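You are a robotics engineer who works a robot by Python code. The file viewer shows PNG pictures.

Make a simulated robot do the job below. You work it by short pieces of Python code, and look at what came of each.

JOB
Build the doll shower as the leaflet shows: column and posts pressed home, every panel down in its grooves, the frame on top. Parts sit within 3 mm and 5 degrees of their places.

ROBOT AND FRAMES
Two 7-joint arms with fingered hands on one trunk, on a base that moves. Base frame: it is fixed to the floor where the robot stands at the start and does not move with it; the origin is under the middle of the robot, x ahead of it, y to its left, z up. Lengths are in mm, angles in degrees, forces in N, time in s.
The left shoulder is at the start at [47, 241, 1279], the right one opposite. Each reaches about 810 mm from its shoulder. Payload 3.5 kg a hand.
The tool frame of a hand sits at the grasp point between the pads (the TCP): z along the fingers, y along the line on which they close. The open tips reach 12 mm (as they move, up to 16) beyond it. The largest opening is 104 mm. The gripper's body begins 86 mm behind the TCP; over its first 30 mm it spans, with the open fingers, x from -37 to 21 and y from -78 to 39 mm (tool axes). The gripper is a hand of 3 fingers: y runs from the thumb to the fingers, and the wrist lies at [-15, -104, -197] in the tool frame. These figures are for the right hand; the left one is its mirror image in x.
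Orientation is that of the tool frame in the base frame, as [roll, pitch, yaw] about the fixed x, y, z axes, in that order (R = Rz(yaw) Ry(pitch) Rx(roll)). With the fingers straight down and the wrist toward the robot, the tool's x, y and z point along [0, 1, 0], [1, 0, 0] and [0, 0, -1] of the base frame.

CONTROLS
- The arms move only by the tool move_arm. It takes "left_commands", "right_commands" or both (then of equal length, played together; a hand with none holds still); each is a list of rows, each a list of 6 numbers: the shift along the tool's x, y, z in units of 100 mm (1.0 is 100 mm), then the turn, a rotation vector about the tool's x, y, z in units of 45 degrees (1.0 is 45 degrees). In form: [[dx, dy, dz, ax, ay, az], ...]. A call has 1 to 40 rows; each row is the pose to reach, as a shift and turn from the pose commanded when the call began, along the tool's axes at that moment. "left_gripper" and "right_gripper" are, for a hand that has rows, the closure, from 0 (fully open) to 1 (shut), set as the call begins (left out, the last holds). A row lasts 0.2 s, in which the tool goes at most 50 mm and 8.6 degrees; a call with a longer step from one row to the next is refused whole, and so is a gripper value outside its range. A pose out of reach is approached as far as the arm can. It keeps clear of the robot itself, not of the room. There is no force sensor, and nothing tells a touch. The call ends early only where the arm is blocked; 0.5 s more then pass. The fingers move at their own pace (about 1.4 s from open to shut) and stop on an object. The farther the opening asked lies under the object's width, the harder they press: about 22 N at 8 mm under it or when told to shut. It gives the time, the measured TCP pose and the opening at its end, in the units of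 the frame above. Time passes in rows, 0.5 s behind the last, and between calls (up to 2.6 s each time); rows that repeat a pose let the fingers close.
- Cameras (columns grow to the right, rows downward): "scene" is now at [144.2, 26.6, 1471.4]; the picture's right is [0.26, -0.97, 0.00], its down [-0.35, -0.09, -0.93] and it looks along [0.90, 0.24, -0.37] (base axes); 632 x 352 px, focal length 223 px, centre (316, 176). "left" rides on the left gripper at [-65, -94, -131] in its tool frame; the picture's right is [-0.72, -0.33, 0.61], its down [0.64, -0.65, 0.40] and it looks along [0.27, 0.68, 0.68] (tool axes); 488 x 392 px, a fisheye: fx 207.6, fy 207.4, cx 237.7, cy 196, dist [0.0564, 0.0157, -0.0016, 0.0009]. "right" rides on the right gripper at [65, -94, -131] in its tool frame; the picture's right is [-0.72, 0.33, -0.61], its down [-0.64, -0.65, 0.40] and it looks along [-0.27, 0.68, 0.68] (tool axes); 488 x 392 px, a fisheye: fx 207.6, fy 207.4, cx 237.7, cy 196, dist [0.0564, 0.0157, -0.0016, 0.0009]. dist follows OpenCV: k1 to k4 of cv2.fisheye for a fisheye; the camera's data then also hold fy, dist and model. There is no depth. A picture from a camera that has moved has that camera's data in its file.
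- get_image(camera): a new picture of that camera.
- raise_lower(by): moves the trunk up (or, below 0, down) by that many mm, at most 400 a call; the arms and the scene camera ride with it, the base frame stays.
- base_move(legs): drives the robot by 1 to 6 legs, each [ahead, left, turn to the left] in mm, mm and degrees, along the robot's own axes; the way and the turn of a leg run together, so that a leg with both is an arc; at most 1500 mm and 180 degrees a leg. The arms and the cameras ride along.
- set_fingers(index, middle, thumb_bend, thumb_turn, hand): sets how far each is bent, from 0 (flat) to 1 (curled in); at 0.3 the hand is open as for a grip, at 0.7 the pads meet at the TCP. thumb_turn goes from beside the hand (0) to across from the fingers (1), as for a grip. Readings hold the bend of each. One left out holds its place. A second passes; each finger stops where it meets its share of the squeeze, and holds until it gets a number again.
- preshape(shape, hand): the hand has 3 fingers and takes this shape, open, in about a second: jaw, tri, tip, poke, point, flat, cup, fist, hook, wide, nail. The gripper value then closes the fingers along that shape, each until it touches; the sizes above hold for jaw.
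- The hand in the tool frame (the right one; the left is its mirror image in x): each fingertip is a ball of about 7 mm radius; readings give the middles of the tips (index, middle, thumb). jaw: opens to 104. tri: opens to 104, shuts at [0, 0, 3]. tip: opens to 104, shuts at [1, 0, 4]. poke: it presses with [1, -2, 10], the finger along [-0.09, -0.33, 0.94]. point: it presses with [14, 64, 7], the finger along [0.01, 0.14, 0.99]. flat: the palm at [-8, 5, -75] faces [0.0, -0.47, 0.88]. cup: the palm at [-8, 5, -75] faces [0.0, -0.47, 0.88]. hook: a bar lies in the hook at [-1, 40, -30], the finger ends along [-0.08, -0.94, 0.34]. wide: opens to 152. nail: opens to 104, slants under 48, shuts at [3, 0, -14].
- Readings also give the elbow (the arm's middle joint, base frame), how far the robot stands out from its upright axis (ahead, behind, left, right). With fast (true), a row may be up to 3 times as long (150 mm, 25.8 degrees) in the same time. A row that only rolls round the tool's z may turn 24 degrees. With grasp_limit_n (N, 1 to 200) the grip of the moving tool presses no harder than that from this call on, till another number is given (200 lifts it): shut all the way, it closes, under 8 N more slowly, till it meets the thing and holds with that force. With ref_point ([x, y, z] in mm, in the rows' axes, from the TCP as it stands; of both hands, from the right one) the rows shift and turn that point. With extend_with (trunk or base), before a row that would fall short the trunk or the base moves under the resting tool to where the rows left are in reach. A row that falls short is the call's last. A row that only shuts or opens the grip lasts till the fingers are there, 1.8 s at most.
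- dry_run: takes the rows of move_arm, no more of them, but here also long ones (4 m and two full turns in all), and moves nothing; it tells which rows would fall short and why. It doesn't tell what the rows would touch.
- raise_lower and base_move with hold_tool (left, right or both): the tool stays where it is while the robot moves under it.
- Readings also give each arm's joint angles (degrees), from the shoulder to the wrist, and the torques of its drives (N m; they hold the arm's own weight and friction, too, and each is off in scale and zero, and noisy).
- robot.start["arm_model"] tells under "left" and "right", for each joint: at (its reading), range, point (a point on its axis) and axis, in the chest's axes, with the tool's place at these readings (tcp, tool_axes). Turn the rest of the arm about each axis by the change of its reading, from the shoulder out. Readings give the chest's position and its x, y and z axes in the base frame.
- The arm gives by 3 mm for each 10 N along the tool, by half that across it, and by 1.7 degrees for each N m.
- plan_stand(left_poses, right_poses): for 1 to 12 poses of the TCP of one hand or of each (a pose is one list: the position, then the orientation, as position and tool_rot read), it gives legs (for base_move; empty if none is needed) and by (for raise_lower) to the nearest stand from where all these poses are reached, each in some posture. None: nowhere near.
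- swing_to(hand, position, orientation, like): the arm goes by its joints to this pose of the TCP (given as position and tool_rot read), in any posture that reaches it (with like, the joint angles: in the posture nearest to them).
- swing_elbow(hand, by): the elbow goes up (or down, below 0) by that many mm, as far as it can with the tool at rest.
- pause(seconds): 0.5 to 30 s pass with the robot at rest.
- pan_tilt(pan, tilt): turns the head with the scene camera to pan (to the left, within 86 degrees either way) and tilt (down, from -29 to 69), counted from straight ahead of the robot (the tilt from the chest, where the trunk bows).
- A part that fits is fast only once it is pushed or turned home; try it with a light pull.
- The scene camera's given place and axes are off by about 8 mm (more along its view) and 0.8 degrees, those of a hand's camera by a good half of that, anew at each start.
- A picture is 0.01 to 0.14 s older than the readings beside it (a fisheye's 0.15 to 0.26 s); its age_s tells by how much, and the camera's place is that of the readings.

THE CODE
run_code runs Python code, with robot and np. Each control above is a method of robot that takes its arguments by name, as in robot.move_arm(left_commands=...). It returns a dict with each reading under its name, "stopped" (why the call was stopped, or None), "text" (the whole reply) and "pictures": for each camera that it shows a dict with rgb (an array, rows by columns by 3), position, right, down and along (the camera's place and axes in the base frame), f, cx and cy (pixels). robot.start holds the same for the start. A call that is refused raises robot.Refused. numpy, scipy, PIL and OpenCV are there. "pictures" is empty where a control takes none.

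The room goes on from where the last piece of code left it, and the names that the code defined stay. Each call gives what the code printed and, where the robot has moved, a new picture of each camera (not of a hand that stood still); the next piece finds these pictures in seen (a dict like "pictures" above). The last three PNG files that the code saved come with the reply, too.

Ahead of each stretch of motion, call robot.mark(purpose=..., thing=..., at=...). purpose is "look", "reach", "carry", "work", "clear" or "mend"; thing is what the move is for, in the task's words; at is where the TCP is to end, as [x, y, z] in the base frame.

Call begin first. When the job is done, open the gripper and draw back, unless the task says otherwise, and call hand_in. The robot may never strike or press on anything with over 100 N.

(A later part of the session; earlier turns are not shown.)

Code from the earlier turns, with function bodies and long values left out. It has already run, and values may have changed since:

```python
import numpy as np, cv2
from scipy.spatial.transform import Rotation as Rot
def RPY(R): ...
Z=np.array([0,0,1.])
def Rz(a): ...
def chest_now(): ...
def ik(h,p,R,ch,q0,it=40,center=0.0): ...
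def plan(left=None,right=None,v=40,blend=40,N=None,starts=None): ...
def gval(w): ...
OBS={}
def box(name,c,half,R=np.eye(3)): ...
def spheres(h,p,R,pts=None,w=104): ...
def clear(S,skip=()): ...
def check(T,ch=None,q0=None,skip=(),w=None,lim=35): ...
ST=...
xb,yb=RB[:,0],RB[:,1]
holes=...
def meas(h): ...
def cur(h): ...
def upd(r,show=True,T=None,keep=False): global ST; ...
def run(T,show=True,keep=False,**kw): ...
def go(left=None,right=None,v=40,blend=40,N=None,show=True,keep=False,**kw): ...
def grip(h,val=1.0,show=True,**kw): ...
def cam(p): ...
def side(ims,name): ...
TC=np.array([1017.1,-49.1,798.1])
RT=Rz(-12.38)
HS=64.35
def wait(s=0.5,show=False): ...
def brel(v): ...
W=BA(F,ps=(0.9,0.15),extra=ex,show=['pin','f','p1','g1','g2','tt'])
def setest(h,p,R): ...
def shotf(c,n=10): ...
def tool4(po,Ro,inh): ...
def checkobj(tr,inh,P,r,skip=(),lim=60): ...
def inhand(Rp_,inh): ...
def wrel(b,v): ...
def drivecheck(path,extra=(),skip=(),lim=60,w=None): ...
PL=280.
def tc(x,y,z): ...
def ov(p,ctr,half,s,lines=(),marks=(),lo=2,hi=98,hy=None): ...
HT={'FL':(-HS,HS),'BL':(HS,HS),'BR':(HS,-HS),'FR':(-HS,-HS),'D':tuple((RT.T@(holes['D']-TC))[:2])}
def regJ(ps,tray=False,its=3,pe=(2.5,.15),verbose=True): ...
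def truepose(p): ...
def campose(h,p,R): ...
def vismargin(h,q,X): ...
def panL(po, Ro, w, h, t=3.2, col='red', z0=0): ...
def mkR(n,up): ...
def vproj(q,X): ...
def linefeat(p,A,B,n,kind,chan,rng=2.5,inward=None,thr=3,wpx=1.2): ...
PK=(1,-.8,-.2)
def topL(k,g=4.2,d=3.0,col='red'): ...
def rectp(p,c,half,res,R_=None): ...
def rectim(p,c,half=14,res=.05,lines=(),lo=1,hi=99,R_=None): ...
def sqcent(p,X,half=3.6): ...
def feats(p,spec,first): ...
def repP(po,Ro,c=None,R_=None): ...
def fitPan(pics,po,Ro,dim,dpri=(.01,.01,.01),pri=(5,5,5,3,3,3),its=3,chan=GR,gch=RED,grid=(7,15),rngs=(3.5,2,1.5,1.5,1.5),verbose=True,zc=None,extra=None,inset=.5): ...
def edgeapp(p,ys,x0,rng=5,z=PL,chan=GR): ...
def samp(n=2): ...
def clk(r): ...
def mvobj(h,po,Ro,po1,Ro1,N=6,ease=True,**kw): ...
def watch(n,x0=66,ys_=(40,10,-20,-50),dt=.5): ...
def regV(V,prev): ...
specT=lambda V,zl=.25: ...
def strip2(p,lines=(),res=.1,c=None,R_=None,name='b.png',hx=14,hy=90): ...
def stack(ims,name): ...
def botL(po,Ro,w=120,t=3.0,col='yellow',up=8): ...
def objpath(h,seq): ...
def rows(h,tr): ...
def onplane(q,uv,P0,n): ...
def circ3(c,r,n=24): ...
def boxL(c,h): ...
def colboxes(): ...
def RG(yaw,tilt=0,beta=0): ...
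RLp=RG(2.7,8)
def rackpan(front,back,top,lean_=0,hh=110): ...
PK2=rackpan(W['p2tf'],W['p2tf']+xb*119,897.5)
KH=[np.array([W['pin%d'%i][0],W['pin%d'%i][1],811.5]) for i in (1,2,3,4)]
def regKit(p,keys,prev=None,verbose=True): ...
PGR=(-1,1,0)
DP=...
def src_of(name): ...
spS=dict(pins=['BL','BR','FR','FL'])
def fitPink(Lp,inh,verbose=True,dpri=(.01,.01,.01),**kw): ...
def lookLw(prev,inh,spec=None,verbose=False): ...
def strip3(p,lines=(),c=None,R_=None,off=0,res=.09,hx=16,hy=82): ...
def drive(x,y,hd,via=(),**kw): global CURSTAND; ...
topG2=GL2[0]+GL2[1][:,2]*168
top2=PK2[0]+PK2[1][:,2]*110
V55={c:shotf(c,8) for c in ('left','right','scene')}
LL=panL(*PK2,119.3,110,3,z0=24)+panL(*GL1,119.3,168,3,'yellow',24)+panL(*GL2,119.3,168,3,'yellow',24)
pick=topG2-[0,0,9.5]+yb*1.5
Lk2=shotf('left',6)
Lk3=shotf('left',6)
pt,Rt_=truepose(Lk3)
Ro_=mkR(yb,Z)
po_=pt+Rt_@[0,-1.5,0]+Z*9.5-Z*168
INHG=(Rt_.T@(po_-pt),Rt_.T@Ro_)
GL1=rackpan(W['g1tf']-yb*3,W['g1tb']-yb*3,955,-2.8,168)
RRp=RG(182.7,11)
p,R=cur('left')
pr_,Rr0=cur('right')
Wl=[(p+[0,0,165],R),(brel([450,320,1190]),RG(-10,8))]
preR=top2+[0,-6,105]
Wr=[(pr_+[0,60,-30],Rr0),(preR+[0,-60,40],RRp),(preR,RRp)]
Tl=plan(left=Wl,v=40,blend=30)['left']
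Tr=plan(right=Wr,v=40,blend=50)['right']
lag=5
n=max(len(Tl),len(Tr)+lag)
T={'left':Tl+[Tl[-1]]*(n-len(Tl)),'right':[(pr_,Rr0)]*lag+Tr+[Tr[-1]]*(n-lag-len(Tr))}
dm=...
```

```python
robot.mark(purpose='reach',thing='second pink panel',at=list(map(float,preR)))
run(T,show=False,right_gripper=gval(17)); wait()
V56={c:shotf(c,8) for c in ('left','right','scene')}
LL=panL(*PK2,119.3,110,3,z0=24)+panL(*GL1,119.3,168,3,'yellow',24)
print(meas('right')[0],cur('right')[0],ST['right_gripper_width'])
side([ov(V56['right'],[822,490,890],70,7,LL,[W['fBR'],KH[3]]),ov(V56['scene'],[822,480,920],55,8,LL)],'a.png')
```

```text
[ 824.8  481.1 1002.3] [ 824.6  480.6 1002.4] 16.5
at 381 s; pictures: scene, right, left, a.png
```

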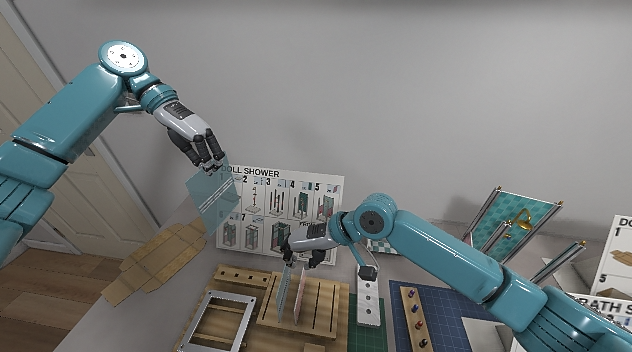

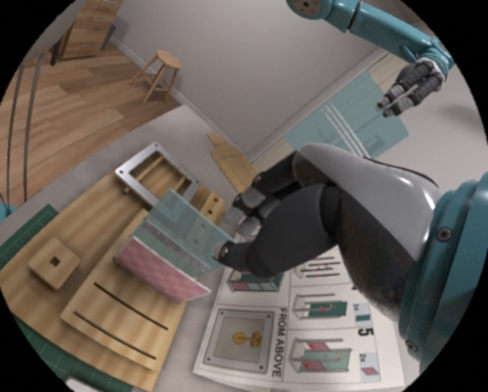

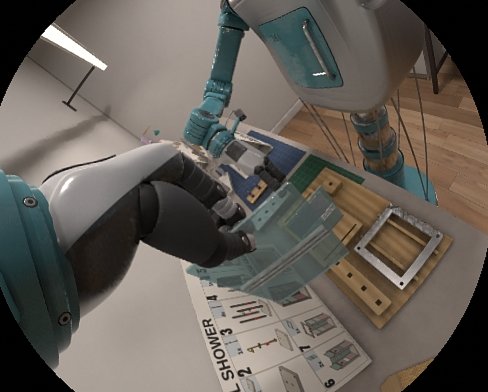

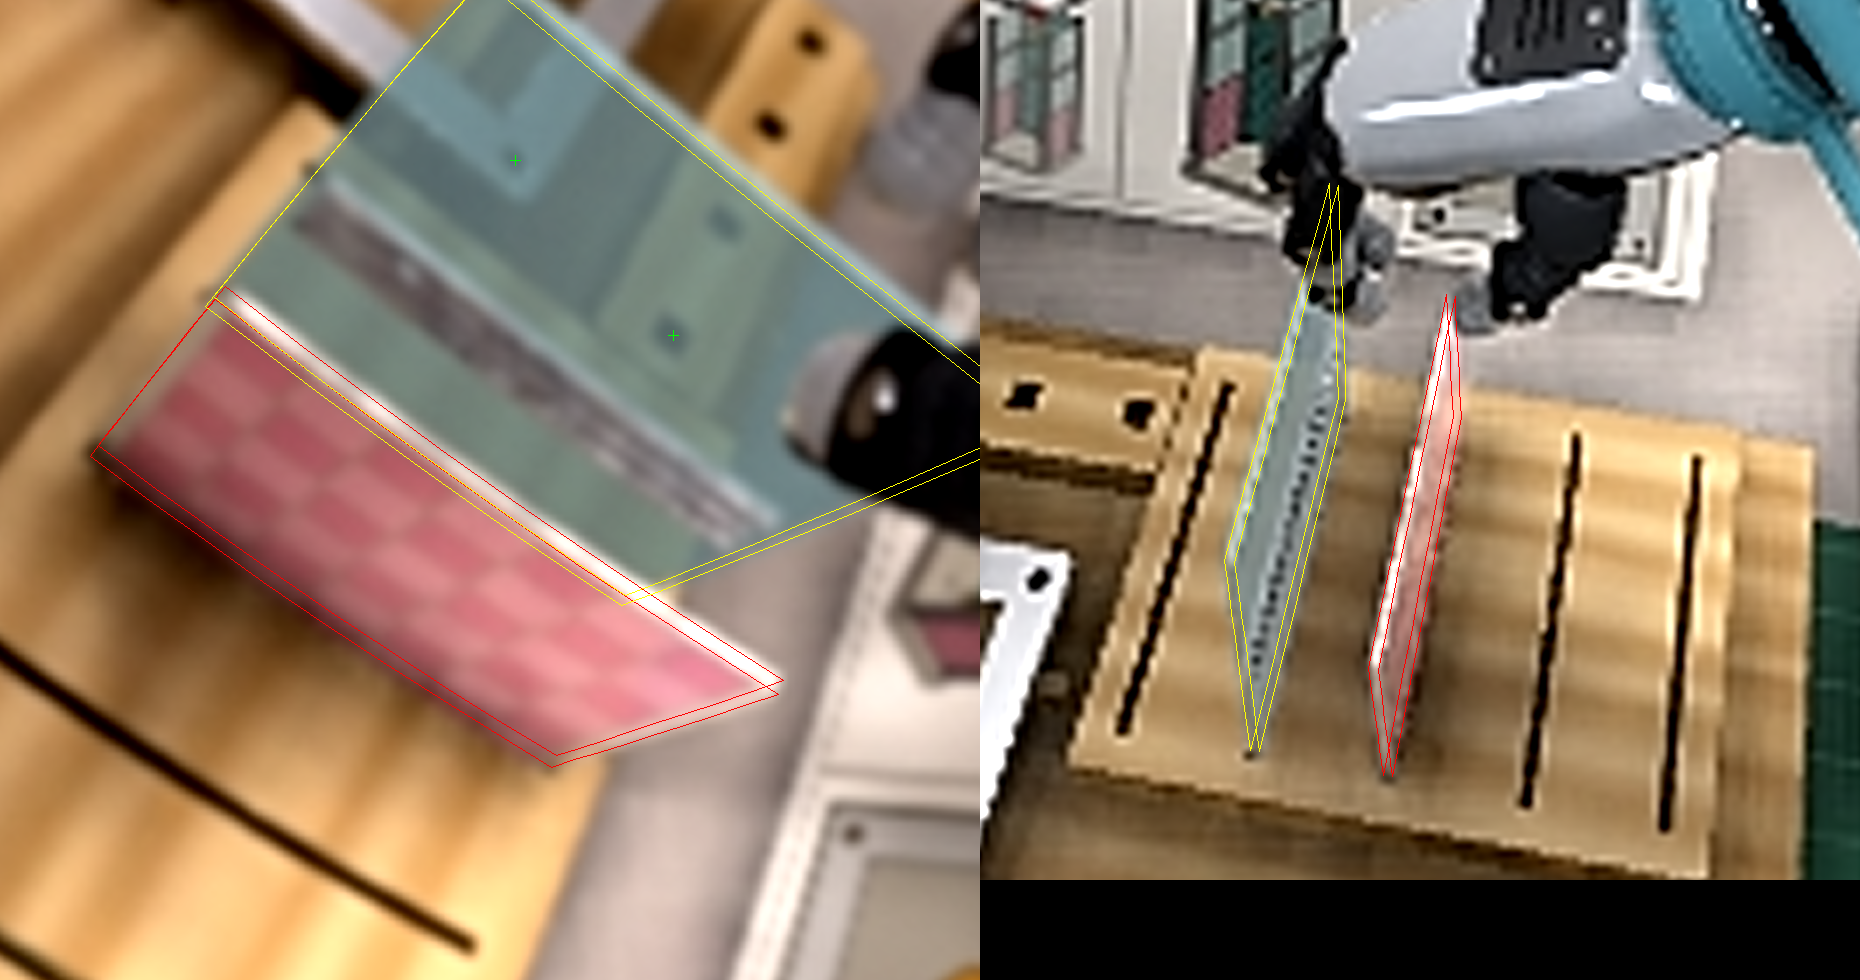

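```python
setest('right',*truepose(V56['right'])); print(cur('right')[0])
pick=top2-[0,0,12]-xb*4-RRp@[0,-1.2,3.3]
T=plan(right=[(pick+[0,0,25],RRp),(pick,RRp)],v=30,blend=10); check(T,lim=25,w={'right':17})
robot.mark(purpose='reach',thing='second pink panel',at=list(map(float,pick)))
run(T,show=False,keep=True); wait()
Rk1=shotf('right',6); Sk1=shotf('scene',6); pt,Rt_=truepose(Rk1); print(pt,pick,ST['right_fingertips'])
side([ov(Rk1,top2-[0,0,10],80,6,LL),ov(Sk1,[822,480,920],55,8,LL)],'a.png')
```

```text
[ 825.2  481.8 1003.4]
right rows 6 ikerr 0.0 limit margin (31, 2) q [47.0, 8.0, -72.0, 75.0, 76.0, -48.0, -46.0] elbow [ 688.5  115.9 1103.3] {'pink2': (5, 'thumb', 5), 'glass1': (2, 'finger', 3)}
[818.5 486.4 889.9] [820.2 485.7 889. ] [[6.6, 16.1, 4.3], [-11.5, 15.7, 4.1], [0.2, -15.4, 3.7]]
at 383 s; pictures: scene, right, a.png
```

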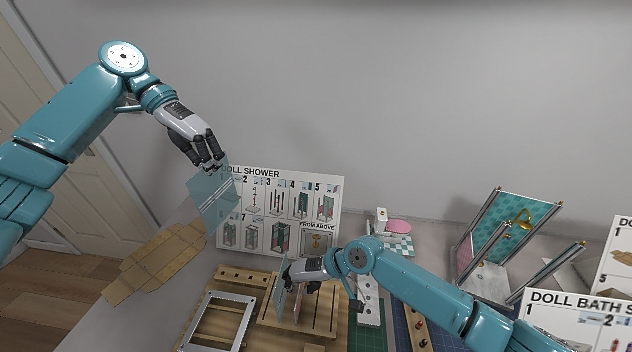

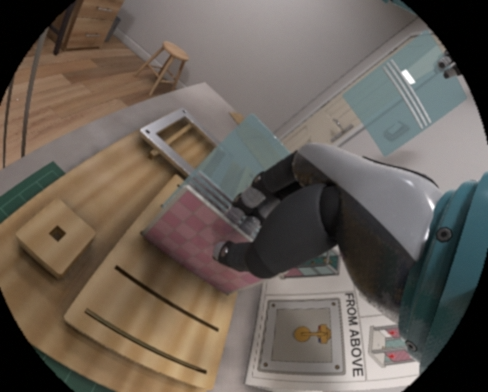

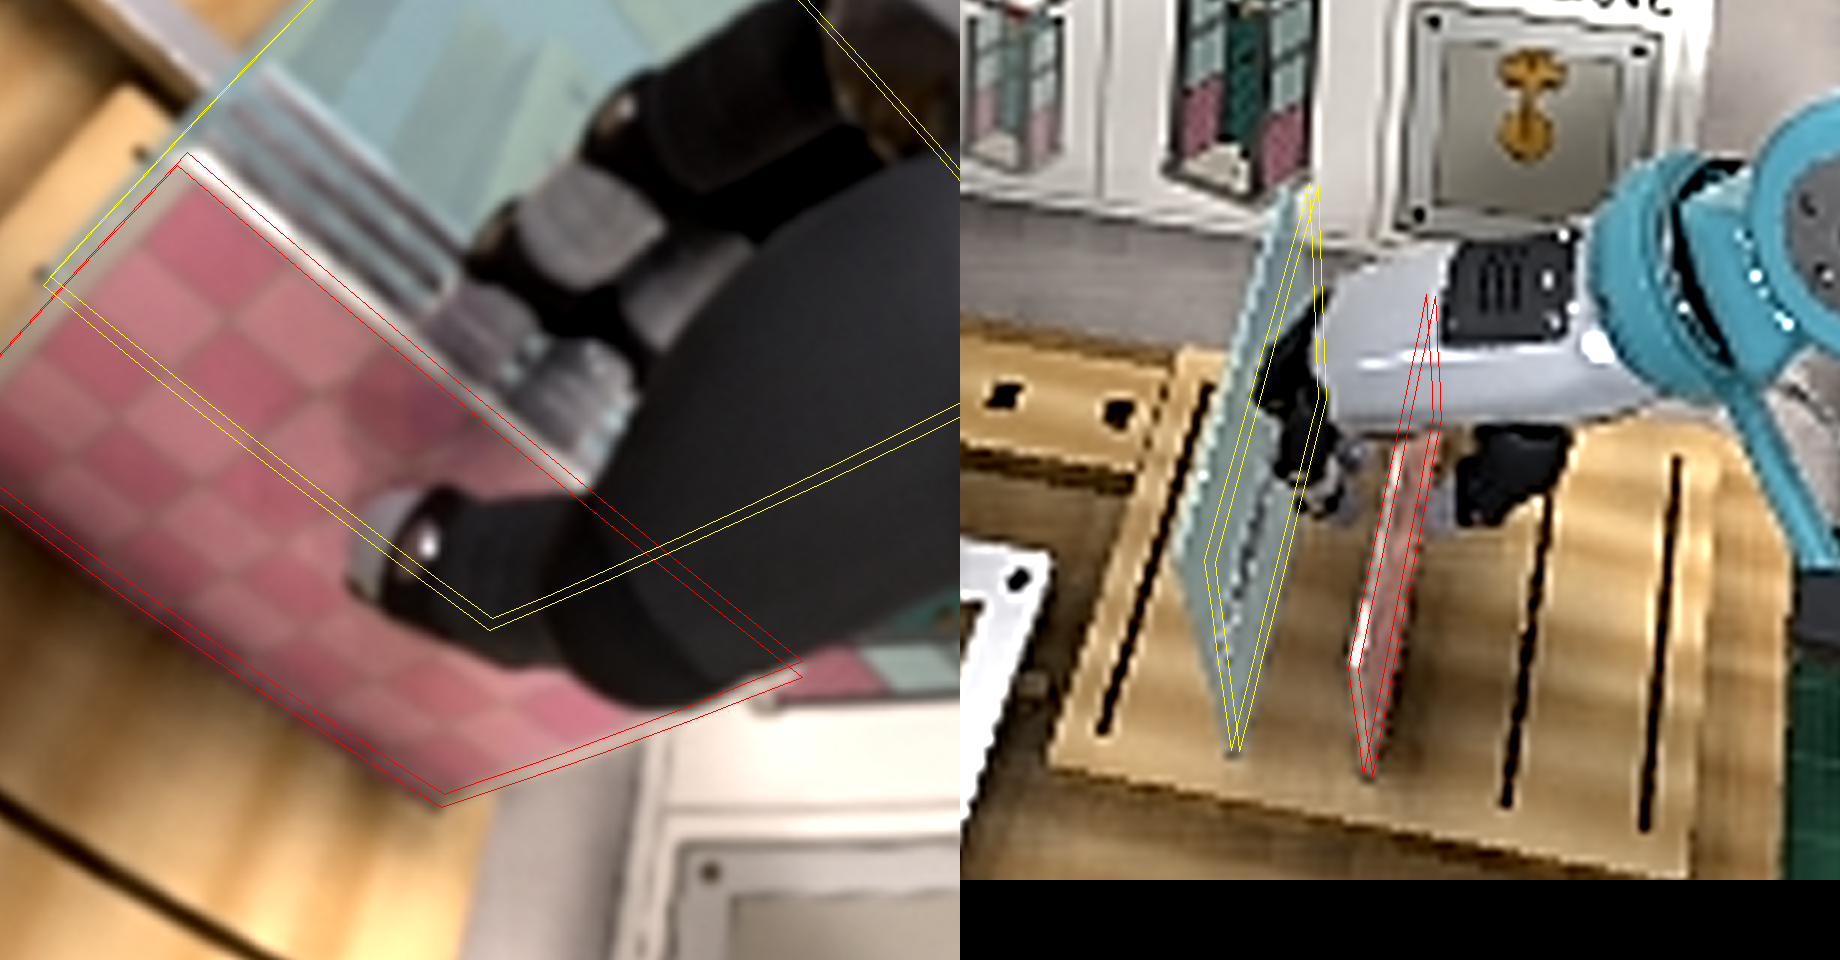

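```python
GL1=rackpan(W['g1tf']+yb*8.5,W['g1tb']+yb*8.5,955,1.8,168); box('glass1',GL1[0]+GL1[1][:,2]*84,[1.6,60,84],GL1[1]); topG1=GL1[0]+GL1[1][:,2]*168
grip('right',1.0,show=False,grasp_limit_n=12); print(ST['right_gripper_width'],ST['right_fingertips'])
upd(robot.set_fingers(thumb_turn=1.0,hand='right'),False,None,True); print(ST['right_gripper_width'],ST['right_fingertips'])
OBS.pop('pink2',None); p,R=cur('right')
robot.mark(purpose='carry',thing='second pink panel',at=list(map(float,p+[0,0,40])))
go(right=[(p+[0,0,40],R)],N=3,keep=True,show=False); wait()
V57={c:shotf(c,8) for c in ('left','right','scene')}; print(ST['right_fingertips'])
pt,Rt_=truepose(V57['right']); Ro_=PK2[1]; po_=PK2[0]+[0,0,40]
poQ,RoQ,_=fitPan([(V57['right'],dict())],po_,Ro_,DP,its=5,chan=PK,gch=PGR,grid=(7,7),rngs=(4,3,2,1.5,1.5),zc=100,pri=(3,3,3,3,3,3))
INHQ=(Rt_.T@(poQ-pt),Rt_.T@RoQ); print(INHQ[0],np.degrees(Rot.from_matrix(PK2[1].T@RoQ).as_rotvec()))
side([ov(V57['right'],(205,240),80,6,panL(poQ,RoQ,*DP)),ov(V57['scene'],[822,480,920],55,8,panL(poQ,RoQ,119.3,110,3)+panL(*GL1,119.3,168,3,'yellow',24))],'a.png')
```

```text
0.1 [[6.5, 5.9, 3.7], [-11.3, 6.0, 4.3], [-0.1, -6.6, 2.3]]
0.0 [[6.5, 5.9, 3.7], [-11.3, 6.0, 4.3], [1.9, -7.1, 3.6]]
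[[6.5, 5.9, 3.7], [-11.3, 6.0, 4.3], [1.9, -7.1, 3.6]]
rB8:0.2 rL14:-0.0 rR14:0.1 rT5:0.2 rv4:-0.3 rv8:0.0 rv11:0.0 rv12:0.1 rh9:-0.1 rh8:-0.3 rh6:0.1 rh6:-0.3 rh6:0.4 rh6:-0.3 
x [-0.86, 0.73, -0.68, 0.08, -3.2, -2.35, -0.0, 0.0, 0.0] sd [0.63, 0.25, 0.72, 0.2, 0.24, 0.3, 0.01, 0.01, 0.01]
[ -5.2 -15.1 100.2] [ 0.1 -3.2 -2.3]
at 387 s; pictures: scene, right, a.png
```

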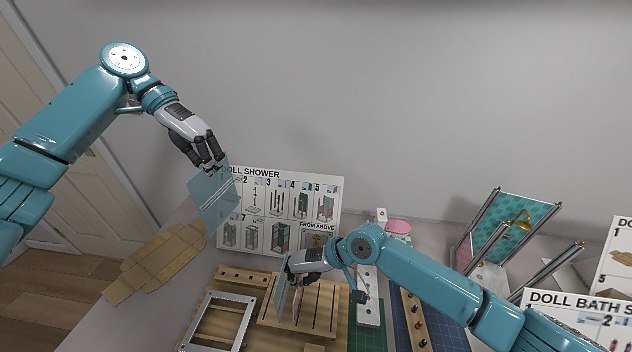

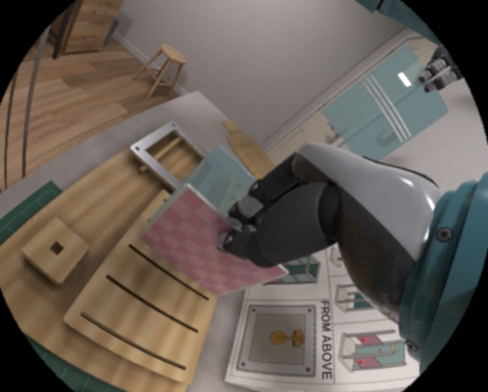

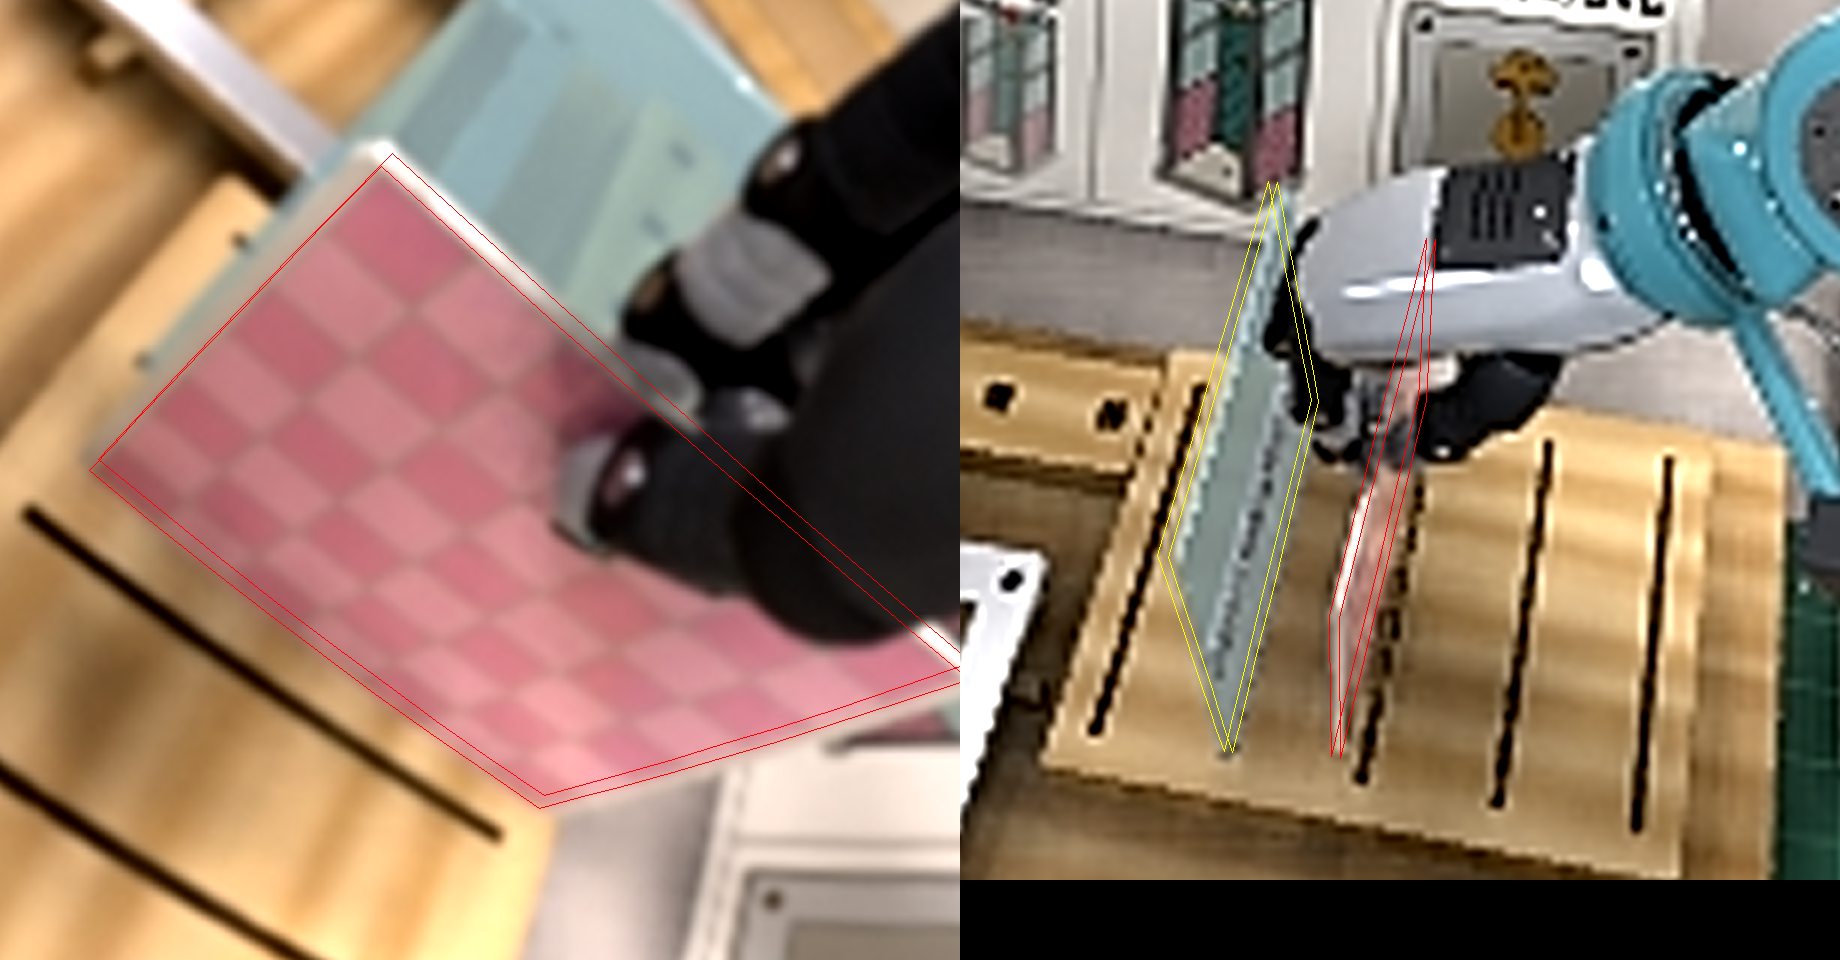

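```python
p,R=cur('right'); RWR=RT@Rz(90); CR=tc(0,-HS,PL)
tv=brel([490,-95,1217]); Rtv=tool4(CR,RWR,INHQ)[1]; print(RPY(Rtv))
T=plan(right=[(p+[0,-12,100],R),(tv,Rtv)],v=42,blend=40); check(T,lim=40,w={'right':3}); checkobj(T['right'],INHQ,[(0,y_,z_) for y_ in (-60,0,60) for z_ in (0,55)],2,lim=40)
robot.mark(purpose='carry',thing='second pink panel',at=list(map(float,wrel([466,-25,0],[490,-95,1217]))))
run(T,show=False)
def heldS(h,inh,hh): pm_,Rm_=meas(h); return [(pm_+Rm_@(inh[0]+inh[1]@[0,y_,z_]),3,h[0]+'held') for y_ in (-60,-30,0,30,60) for z_ in (0,hh/2)]
drivecheck([(452,130,0),(466,-25,0)],extra=heldS('right',INHQ,110)+heldS('left',INHG,168),lim=70)
```

```text
[172.3  -0.1 168.3]
right rows 12 ikerr 0.0 limit margin (33, 2) q [78.0, 33.0, -50.0, 89.0, 96.0, -81.0, -27.0] elbow [ 731.3  -16.1 1264.5] {'glass1': (24, 'finger', 0)}
object {'glass1': (36, 0)}
drive {'pBR': (37, 'rheld', [466.0, -21.0]), 'pFR': (22, 'rheld', [463.0, 7.0]), 'pFL': (22, 'rheld', [451.0, 142.0]), 'wback': (55, 'rheld', [464.0, -5.0]), 'coltube': (66, 'rheld', [460.0, 47.0]), 'colhead': (64, 'rheld', [456.0, 86.0]), 'colarm': (51, 'rheld', [457.0, 74.0])}
at 390 s; pictures: scene, right
```

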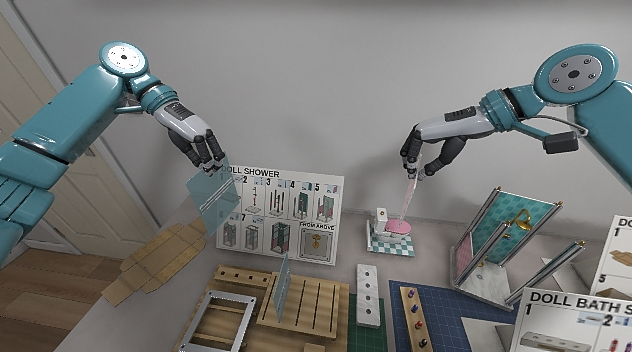

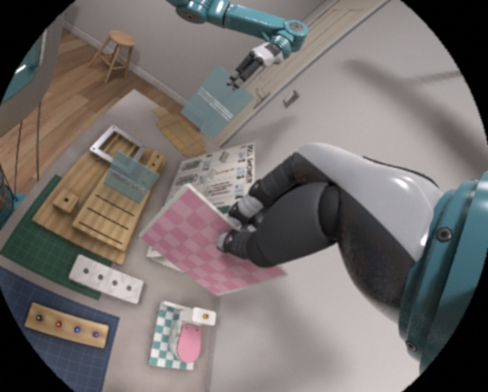

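```python
for n in ['drive','drivecheck','plan','go','run','nud','grip','setest','truepose','mvobj','objpath','fitPink','fitPan','regJ','repP','lookLw','colboxes','check']:
    try:
        print(src_of(n)); print('-----')
    except Exception as e:
        print(n,'ERR',e)
```

```text
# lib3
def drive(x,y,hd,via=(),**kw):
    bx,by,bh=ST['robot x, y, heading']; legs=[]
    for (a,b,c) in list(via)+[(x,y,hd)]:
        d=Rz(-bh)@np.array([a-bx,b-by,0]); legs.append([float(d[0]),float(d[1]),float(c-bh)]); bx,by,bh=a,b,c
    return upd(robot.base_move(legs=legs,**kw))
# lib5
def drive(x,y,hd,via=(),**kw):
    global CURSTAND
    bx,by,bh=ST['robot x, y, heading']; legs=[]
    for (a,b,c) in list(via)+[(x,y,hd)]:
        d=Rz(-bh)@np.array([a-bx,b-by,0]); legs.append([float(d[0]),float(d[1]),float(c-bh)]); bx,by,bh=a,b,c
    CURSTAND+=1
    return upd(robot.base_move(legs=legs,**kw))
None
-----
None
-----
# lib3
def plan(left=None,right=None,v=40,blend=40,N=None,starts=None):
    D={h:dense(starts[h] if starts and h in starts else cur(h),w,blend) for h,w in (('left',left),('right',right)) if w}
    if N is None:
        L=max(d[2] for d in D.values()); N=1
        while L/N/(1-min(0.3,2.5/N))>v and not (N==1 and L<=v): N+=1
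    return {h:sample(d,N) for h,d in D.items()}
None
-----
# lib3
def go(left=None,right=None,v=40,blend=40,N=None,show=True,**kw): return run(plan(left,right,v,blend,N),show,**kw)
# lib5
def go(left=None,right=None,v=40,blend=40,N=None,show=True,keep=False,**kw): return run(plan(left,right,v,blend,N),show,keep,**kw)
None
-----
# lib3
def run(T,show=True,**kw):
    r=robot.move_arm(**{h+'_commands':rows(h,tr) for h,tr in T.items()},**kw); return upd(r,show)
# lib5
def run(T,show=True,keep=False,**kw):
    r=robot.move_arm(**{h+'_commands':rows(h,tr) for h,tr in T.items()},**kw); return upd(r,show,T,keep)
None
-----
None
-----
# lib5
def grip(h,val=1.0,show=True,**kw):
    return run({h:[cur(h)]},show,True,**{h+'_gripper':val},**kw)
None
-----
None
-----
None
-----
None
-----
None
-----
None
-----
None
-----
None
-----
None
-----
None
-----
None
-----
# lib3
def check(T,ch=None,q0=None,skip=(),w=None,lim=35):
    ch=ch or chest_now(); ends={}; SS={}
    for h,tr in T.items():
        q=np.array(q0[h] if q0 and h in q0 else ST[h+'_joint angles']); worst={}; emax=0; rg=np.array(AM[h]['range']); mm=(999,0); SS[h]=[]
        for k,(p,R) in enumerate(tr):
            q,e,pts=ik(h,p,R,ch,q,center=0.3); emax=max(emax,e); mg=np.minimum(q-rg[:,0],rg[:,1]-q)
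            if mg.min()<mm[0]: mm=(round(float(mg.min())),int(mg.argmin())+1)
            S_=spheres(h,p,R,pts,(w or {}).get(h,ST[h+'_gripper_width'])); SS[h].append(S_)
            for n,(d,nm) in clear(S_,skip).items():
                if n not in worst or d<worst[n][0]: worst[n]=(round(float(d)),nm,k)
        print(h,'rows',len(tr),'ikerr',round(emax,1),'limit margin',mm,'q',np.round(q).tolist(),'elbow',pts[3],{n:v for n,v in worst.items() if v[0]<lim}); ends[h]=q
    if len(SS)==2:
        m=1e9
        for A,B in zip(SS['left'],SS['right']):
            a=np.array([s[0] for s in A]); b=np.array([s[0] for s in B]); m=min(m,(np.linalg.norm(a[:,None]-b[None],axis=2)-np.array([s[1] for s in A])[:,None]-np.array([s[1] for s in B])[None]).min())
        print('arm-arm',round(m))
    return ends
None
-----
at 390 s; pictures: none, as the robot has not moved
```

```python
import inspect
G=globals()
drivecheck([(452,130,0),(466,-25,0)],extra=heldS('right',INHQ,110)+heldS('left',INHG,168))
robot.mark(purpose='carry',thing='pink panel (right side)',at=[956,-120,1217])
r=drive(466,-25,0,via=[(452,130,0)])
print(ST['robot x, y, heading'],ST['head pan, tilt'])
```

```text
drive {'pBR': (37, 'rheld', [466.0, -21.0]), 'pFR': (22, 'rheld', [463.0, 7.0]), 'pFL': (22, 'rheld', [451.0, 142.0]), 'wback': (55, 'rheld', [464.0, -5.0]), 'colarm': (51, 'rheld', [457.0, 74.0])}
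t 393.5 base [467.6, -31.4, 0.1] chest [488.1, -26.9, 1316.7] trunk [-411.0, 343.0]
  left [924.1, 294.9, 1191.8] [172.2, 0.2, -9.6] w 0.1 q [72.4, 52.4, -41.7, 73.5, 114.5, -107.2, -71.0] el [702.6, 442.8, 1264.7]
  right [964.2, -123.7, 1217.3] [172.0, -0.2, 168.7] w 0.0 q [77.7, 33.2, -49.5, 89.2, 96.6, -81.1, -27.1] el [770.8, -414.8, 1263.7]
[467.6, -31.4, 0.1] [12.0, 38.0]
at 393 s; pictures: scene, right, left
```

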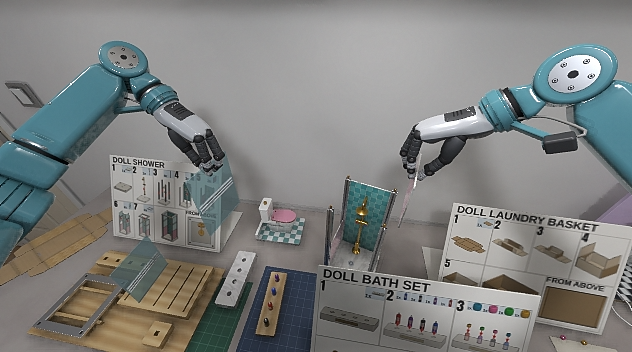

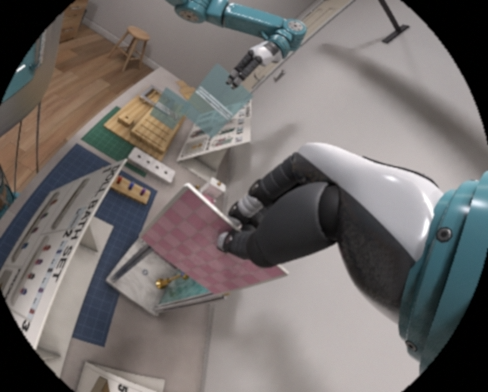

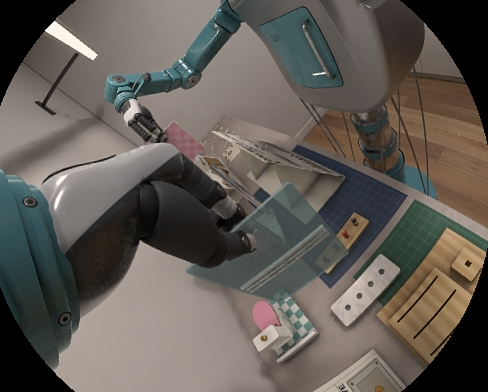

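```python
wait(0.5)
V={c:shotf(c,8) for c in ('right','scene','left')}
for c in V: V[c]['E']=np.zeros(6)
def cabL(col='red'):
    L=[]
    for k in ('BL','BR','FR','FL'):
        L+=topL(k,col=col)+[([holes[k]+[0,0,PL],holes[k]+[0,0,PL+12]],'lime')]
    return L
po,Ro=inhand(V['right'],INHQ)
a=ov(V['right'],tc(0,-HS,PL),90,6,cabL()+panL(po,Ro,119.3,110,col='yellow'))
b=ov(V['scene'],tc(0,-20,PL),60,9,cabL()+panL(po,Ro,119.3,110,col='yellow'),hy=60)
side([a,b],'a.png')
repP(po,Ro,CR,RWR)
print(cam(V['scene'])['position'], RT.T@(cam(V['scene'])['position']-TC), RT.T@(cam(V['right'])['position']-TC))
```

```text
bottom mid [-26.9  27.4  38. ] rot [0.03, -0.27, 0.5] corners + [-27.4  86.9  38.1] - [-26.4 -32.1  38. ]
[ 600.3   -6.2 1476.8] [-415.2  -63.8  678.7] [ -90.  -203.8  534.4]
at 394 s; pictures: scene
```

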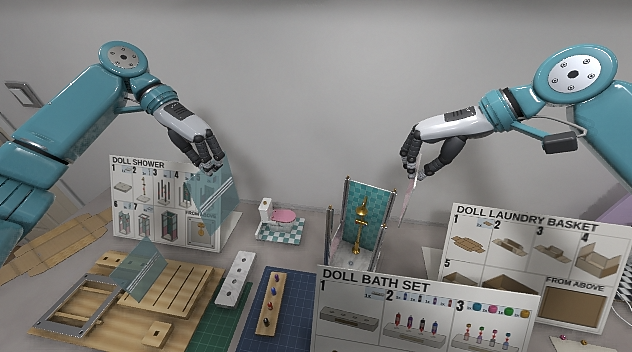

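```python
a=ov(V['right'],tc(0,-HS,PL),90,5,cabL()+panL(po,Ro,119.3,110,col='yellow'))
b=ov(V['scene'],tc(0,-20,PL),55,9,cabL()+panL(po,Ro,119.3,110,col='yellow'),hy=50)
side([a,b],'a.png')
```

```text
at 394 s; pictures: a.png
```

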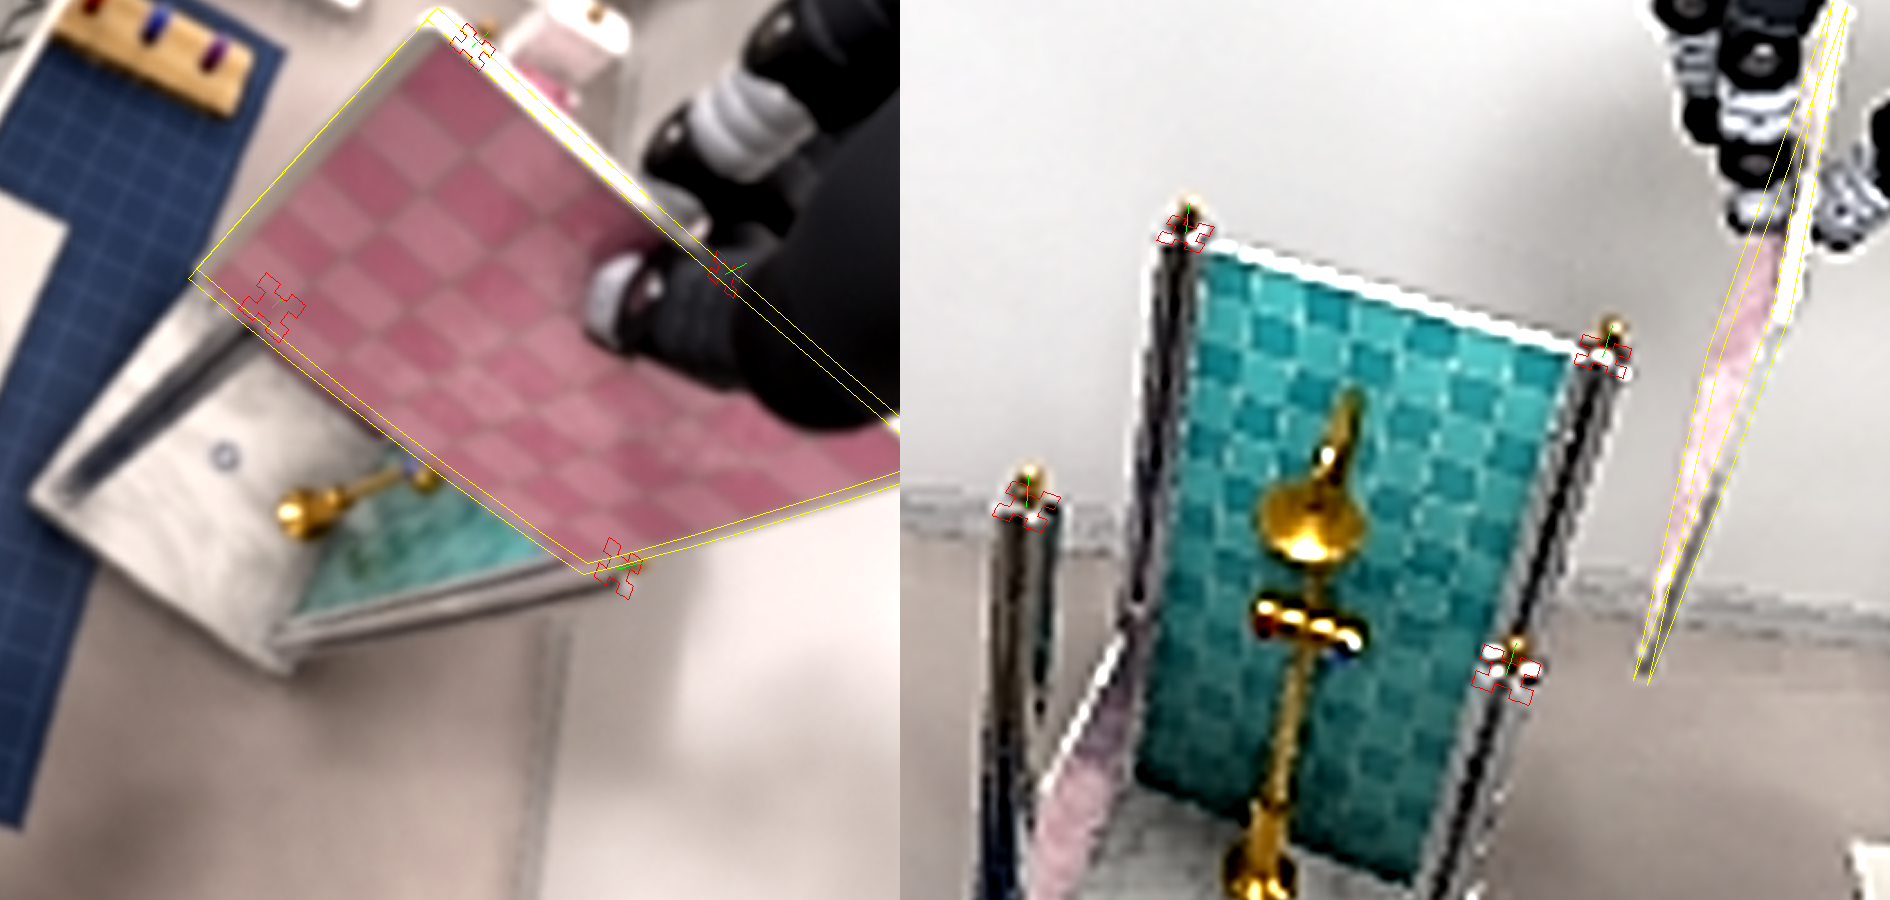

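```python
spRw={'pins':[], 'holes':['D'],'sh':.6,'gro':[('FR',(0,-1),20,230,14),('BR',(0,-1),20,260,14)],'edges':{'R':(-50,50),'F':(-50,30)}}
regJ([(V['right'],spRw),(V['scene'],spS)])
po,Ro,inh,D=fitPink(V['right'],INHQ)
repP(po,Ro,CR,RWR); print(inh, INHQ)
a=ov(V['right'],tc(0,-HS,PL),90,5,cabL()+panL(po,Ro,119.3,110,col='yellow')+[([tc(HT[k][0],HT[k][1]-7,0),tc(HT[k][0],HT[k][1]-7,PL)],'cyan') for k in ('FR','BR')],marks=[tc(*HT['D'],0)])
b=ov(V['scene'],tc(0,-20,PL),55,9,cabL()+panL(po,Ro,119.3,110,col='yellow'),hy=50)
side([a,b],'a.png')
# whole way down
T={'right':[tool4(CR+[0,0,z],RWR,inh) for z in np.linspace(20,-280,16)]}
check(T,lim=60,w={'right':3},skip=('wright',))
```

```text
right E [-0.43, -0.45, -1.29, -0.07, 0.1, -0.0] pts [[-0.1, 0.1]] lines [(14, 1.2), (14, -0.4), (22, 0.0), (22, -0.2)]
scene E [-0.49, 0.8, -0.33, -0.02, 0.0, 0.03] pts [[0.2, -0.2], [0.1, 0.1], [-0.2, 0.3], [-0.1, -0.1]] lines []
rB13:-0.2 rL14:-0.1 rR14:0.0 rT5:-0.0 rv5:-0.1 rv8:0.2 rv12:0.0 rv12:0.2 rh9:0.1 rh9:-0.2 rh6:0.2 rh7:-0.1 rh6:0.4 rh6:-0.3 
x [0.25, -0.24, -0.69, 0.14, -0.5, -0.44, -0.0, -0.0, -0.0] sd [0.54, 0.23, 0.66, 0.2, 0.22, 0.27, 0.01, 0.01, 0.01]
bottom mid [-26.7  27.9  38.2] rot [0.1, -0.78, -0.03] corners + [-26.7  87.4  38.3] - [-26.7 -31.6  38.1]
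(array([ -5.2, -14.1, 101. ]), array([[-0. ,  1. ,  0. ],
       [ 1. ,  0. ,  0.1],
       [ 0.1,  0. , -1. ]])) (array([ -5.2, -15.1, 100.2]), array([[-0. ,  1. ,  0. ],
       [ 1. ,  0. ,  0.1],
       [ 0.1,  0. , -1. ]]))
right rows 16 ikerr 0.0 limit margin (35, 6) q [52.0, 20.0, -57.0, 58.0, 89.0, -57.0, -64.0] elbow [ 739.3 -350.3 1138. ] {'leafBath': (7, 'forearm', 15), 'pBR': (20, 'palm', 11), 'pFR': (29, 'palm', 10), 'wback': (29, 'palm', 11), 'coltube': (35, 'finger', 11), 'colhead': (12, 'finger', 12), 'colarm': (25, 'finger', 11), 'mixer': (17, 'finger', 15)}
at 394 s; pictures: a.png
```

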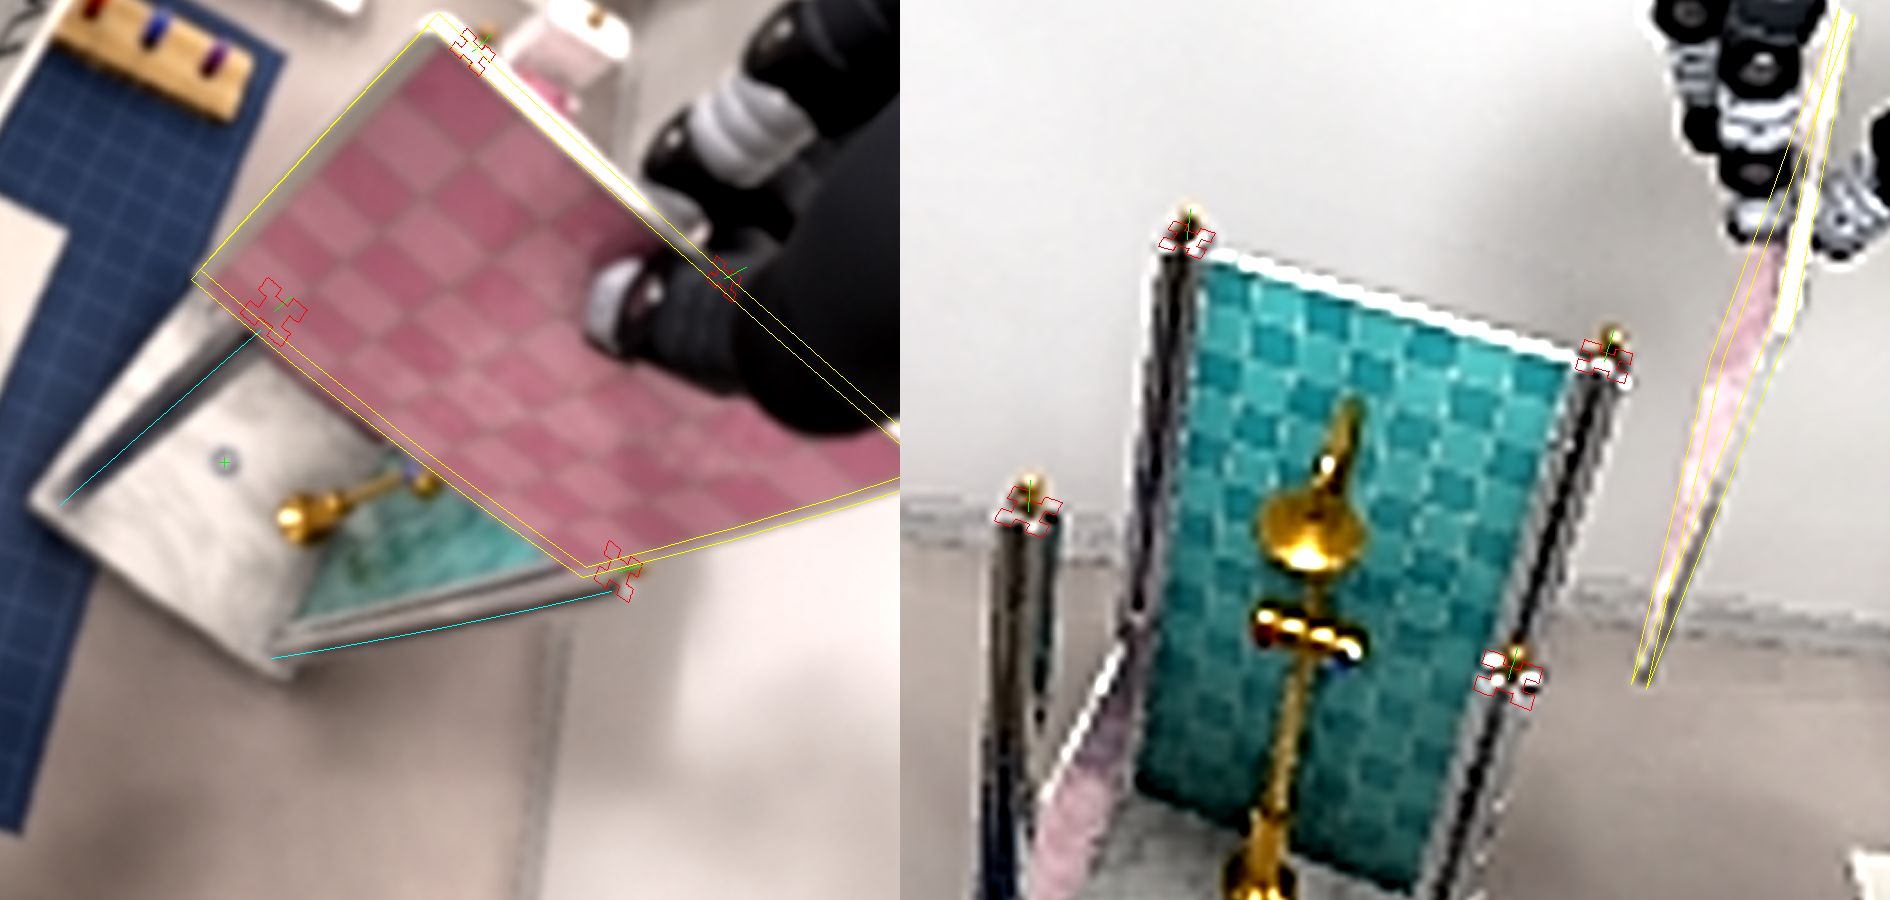

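```python
INHQ=inh
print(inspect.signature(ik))
ch=chest_now()
for cen in (0,0.3):
    q=np.array(ST['right_joint angles'])
    for z in np.linspace(20,-282,31):
        p,R=tool4(CR+[0,0,z],RWR,inh); q,e,pts=ik('right',p,R,ch,q,center=cen)
        if round(z) in (20,-131,-232,-282):
            S_=spheres('right',p,R,pts,3); out={}
            for nm in ('forearm','cam','wrist','palm','thumb'):
                out[nm]=round(clear([s for s in S_ if s[2]==nm])['leafBath'][0])
            print(cen,round(z),np.round(q),'el',pts[3],'wr',pts[5],out)
ov(V['right'],(70,270),70,7,hy=110).save('a.png')
```

```text
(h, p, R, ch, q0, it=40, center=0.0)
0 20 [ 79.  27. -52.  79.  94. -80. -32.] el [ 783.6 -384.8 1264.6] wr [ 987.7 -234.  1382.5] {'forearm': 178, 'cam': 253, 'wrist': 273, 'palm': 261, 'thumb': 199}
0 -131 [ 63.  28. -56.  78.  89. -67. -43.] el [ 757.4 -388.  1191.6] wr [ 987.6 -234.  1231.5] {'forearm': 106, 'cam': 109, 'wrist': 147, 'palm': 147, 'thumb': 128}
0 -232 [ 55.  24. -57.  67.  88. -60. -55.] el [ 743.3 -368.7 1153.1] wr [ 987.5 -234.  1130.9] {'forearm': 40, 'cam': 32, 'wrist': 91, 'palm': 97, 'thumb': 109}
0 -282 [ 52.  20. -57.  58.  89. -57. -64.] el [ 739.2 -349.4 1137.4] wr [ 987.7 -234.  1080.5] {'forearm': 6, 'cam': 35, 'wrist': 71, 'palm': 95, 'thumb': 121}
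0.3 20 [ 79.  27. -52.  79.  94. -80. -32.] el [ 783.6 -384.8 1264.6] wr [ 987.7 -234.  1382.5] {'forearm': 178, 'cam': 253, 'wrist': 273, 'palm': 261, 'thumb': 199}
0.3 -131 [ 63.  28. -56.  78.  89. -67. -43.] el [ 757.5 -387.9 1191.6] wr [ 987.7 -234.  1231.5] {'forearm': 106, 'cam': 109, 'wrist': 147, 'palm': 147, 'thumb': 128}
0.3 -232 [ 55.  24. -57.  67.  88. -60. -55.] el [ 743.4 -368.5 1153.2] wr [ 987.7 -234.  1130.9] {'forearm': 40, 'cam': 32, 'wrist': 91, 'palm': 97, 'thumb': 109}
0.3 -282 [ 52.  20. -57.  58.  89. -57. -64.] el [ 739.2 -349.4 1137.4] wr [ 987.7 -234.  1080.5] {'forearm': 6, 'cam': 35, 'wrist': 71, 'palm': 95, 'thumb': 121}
at 394 s; pictures: a.png
```

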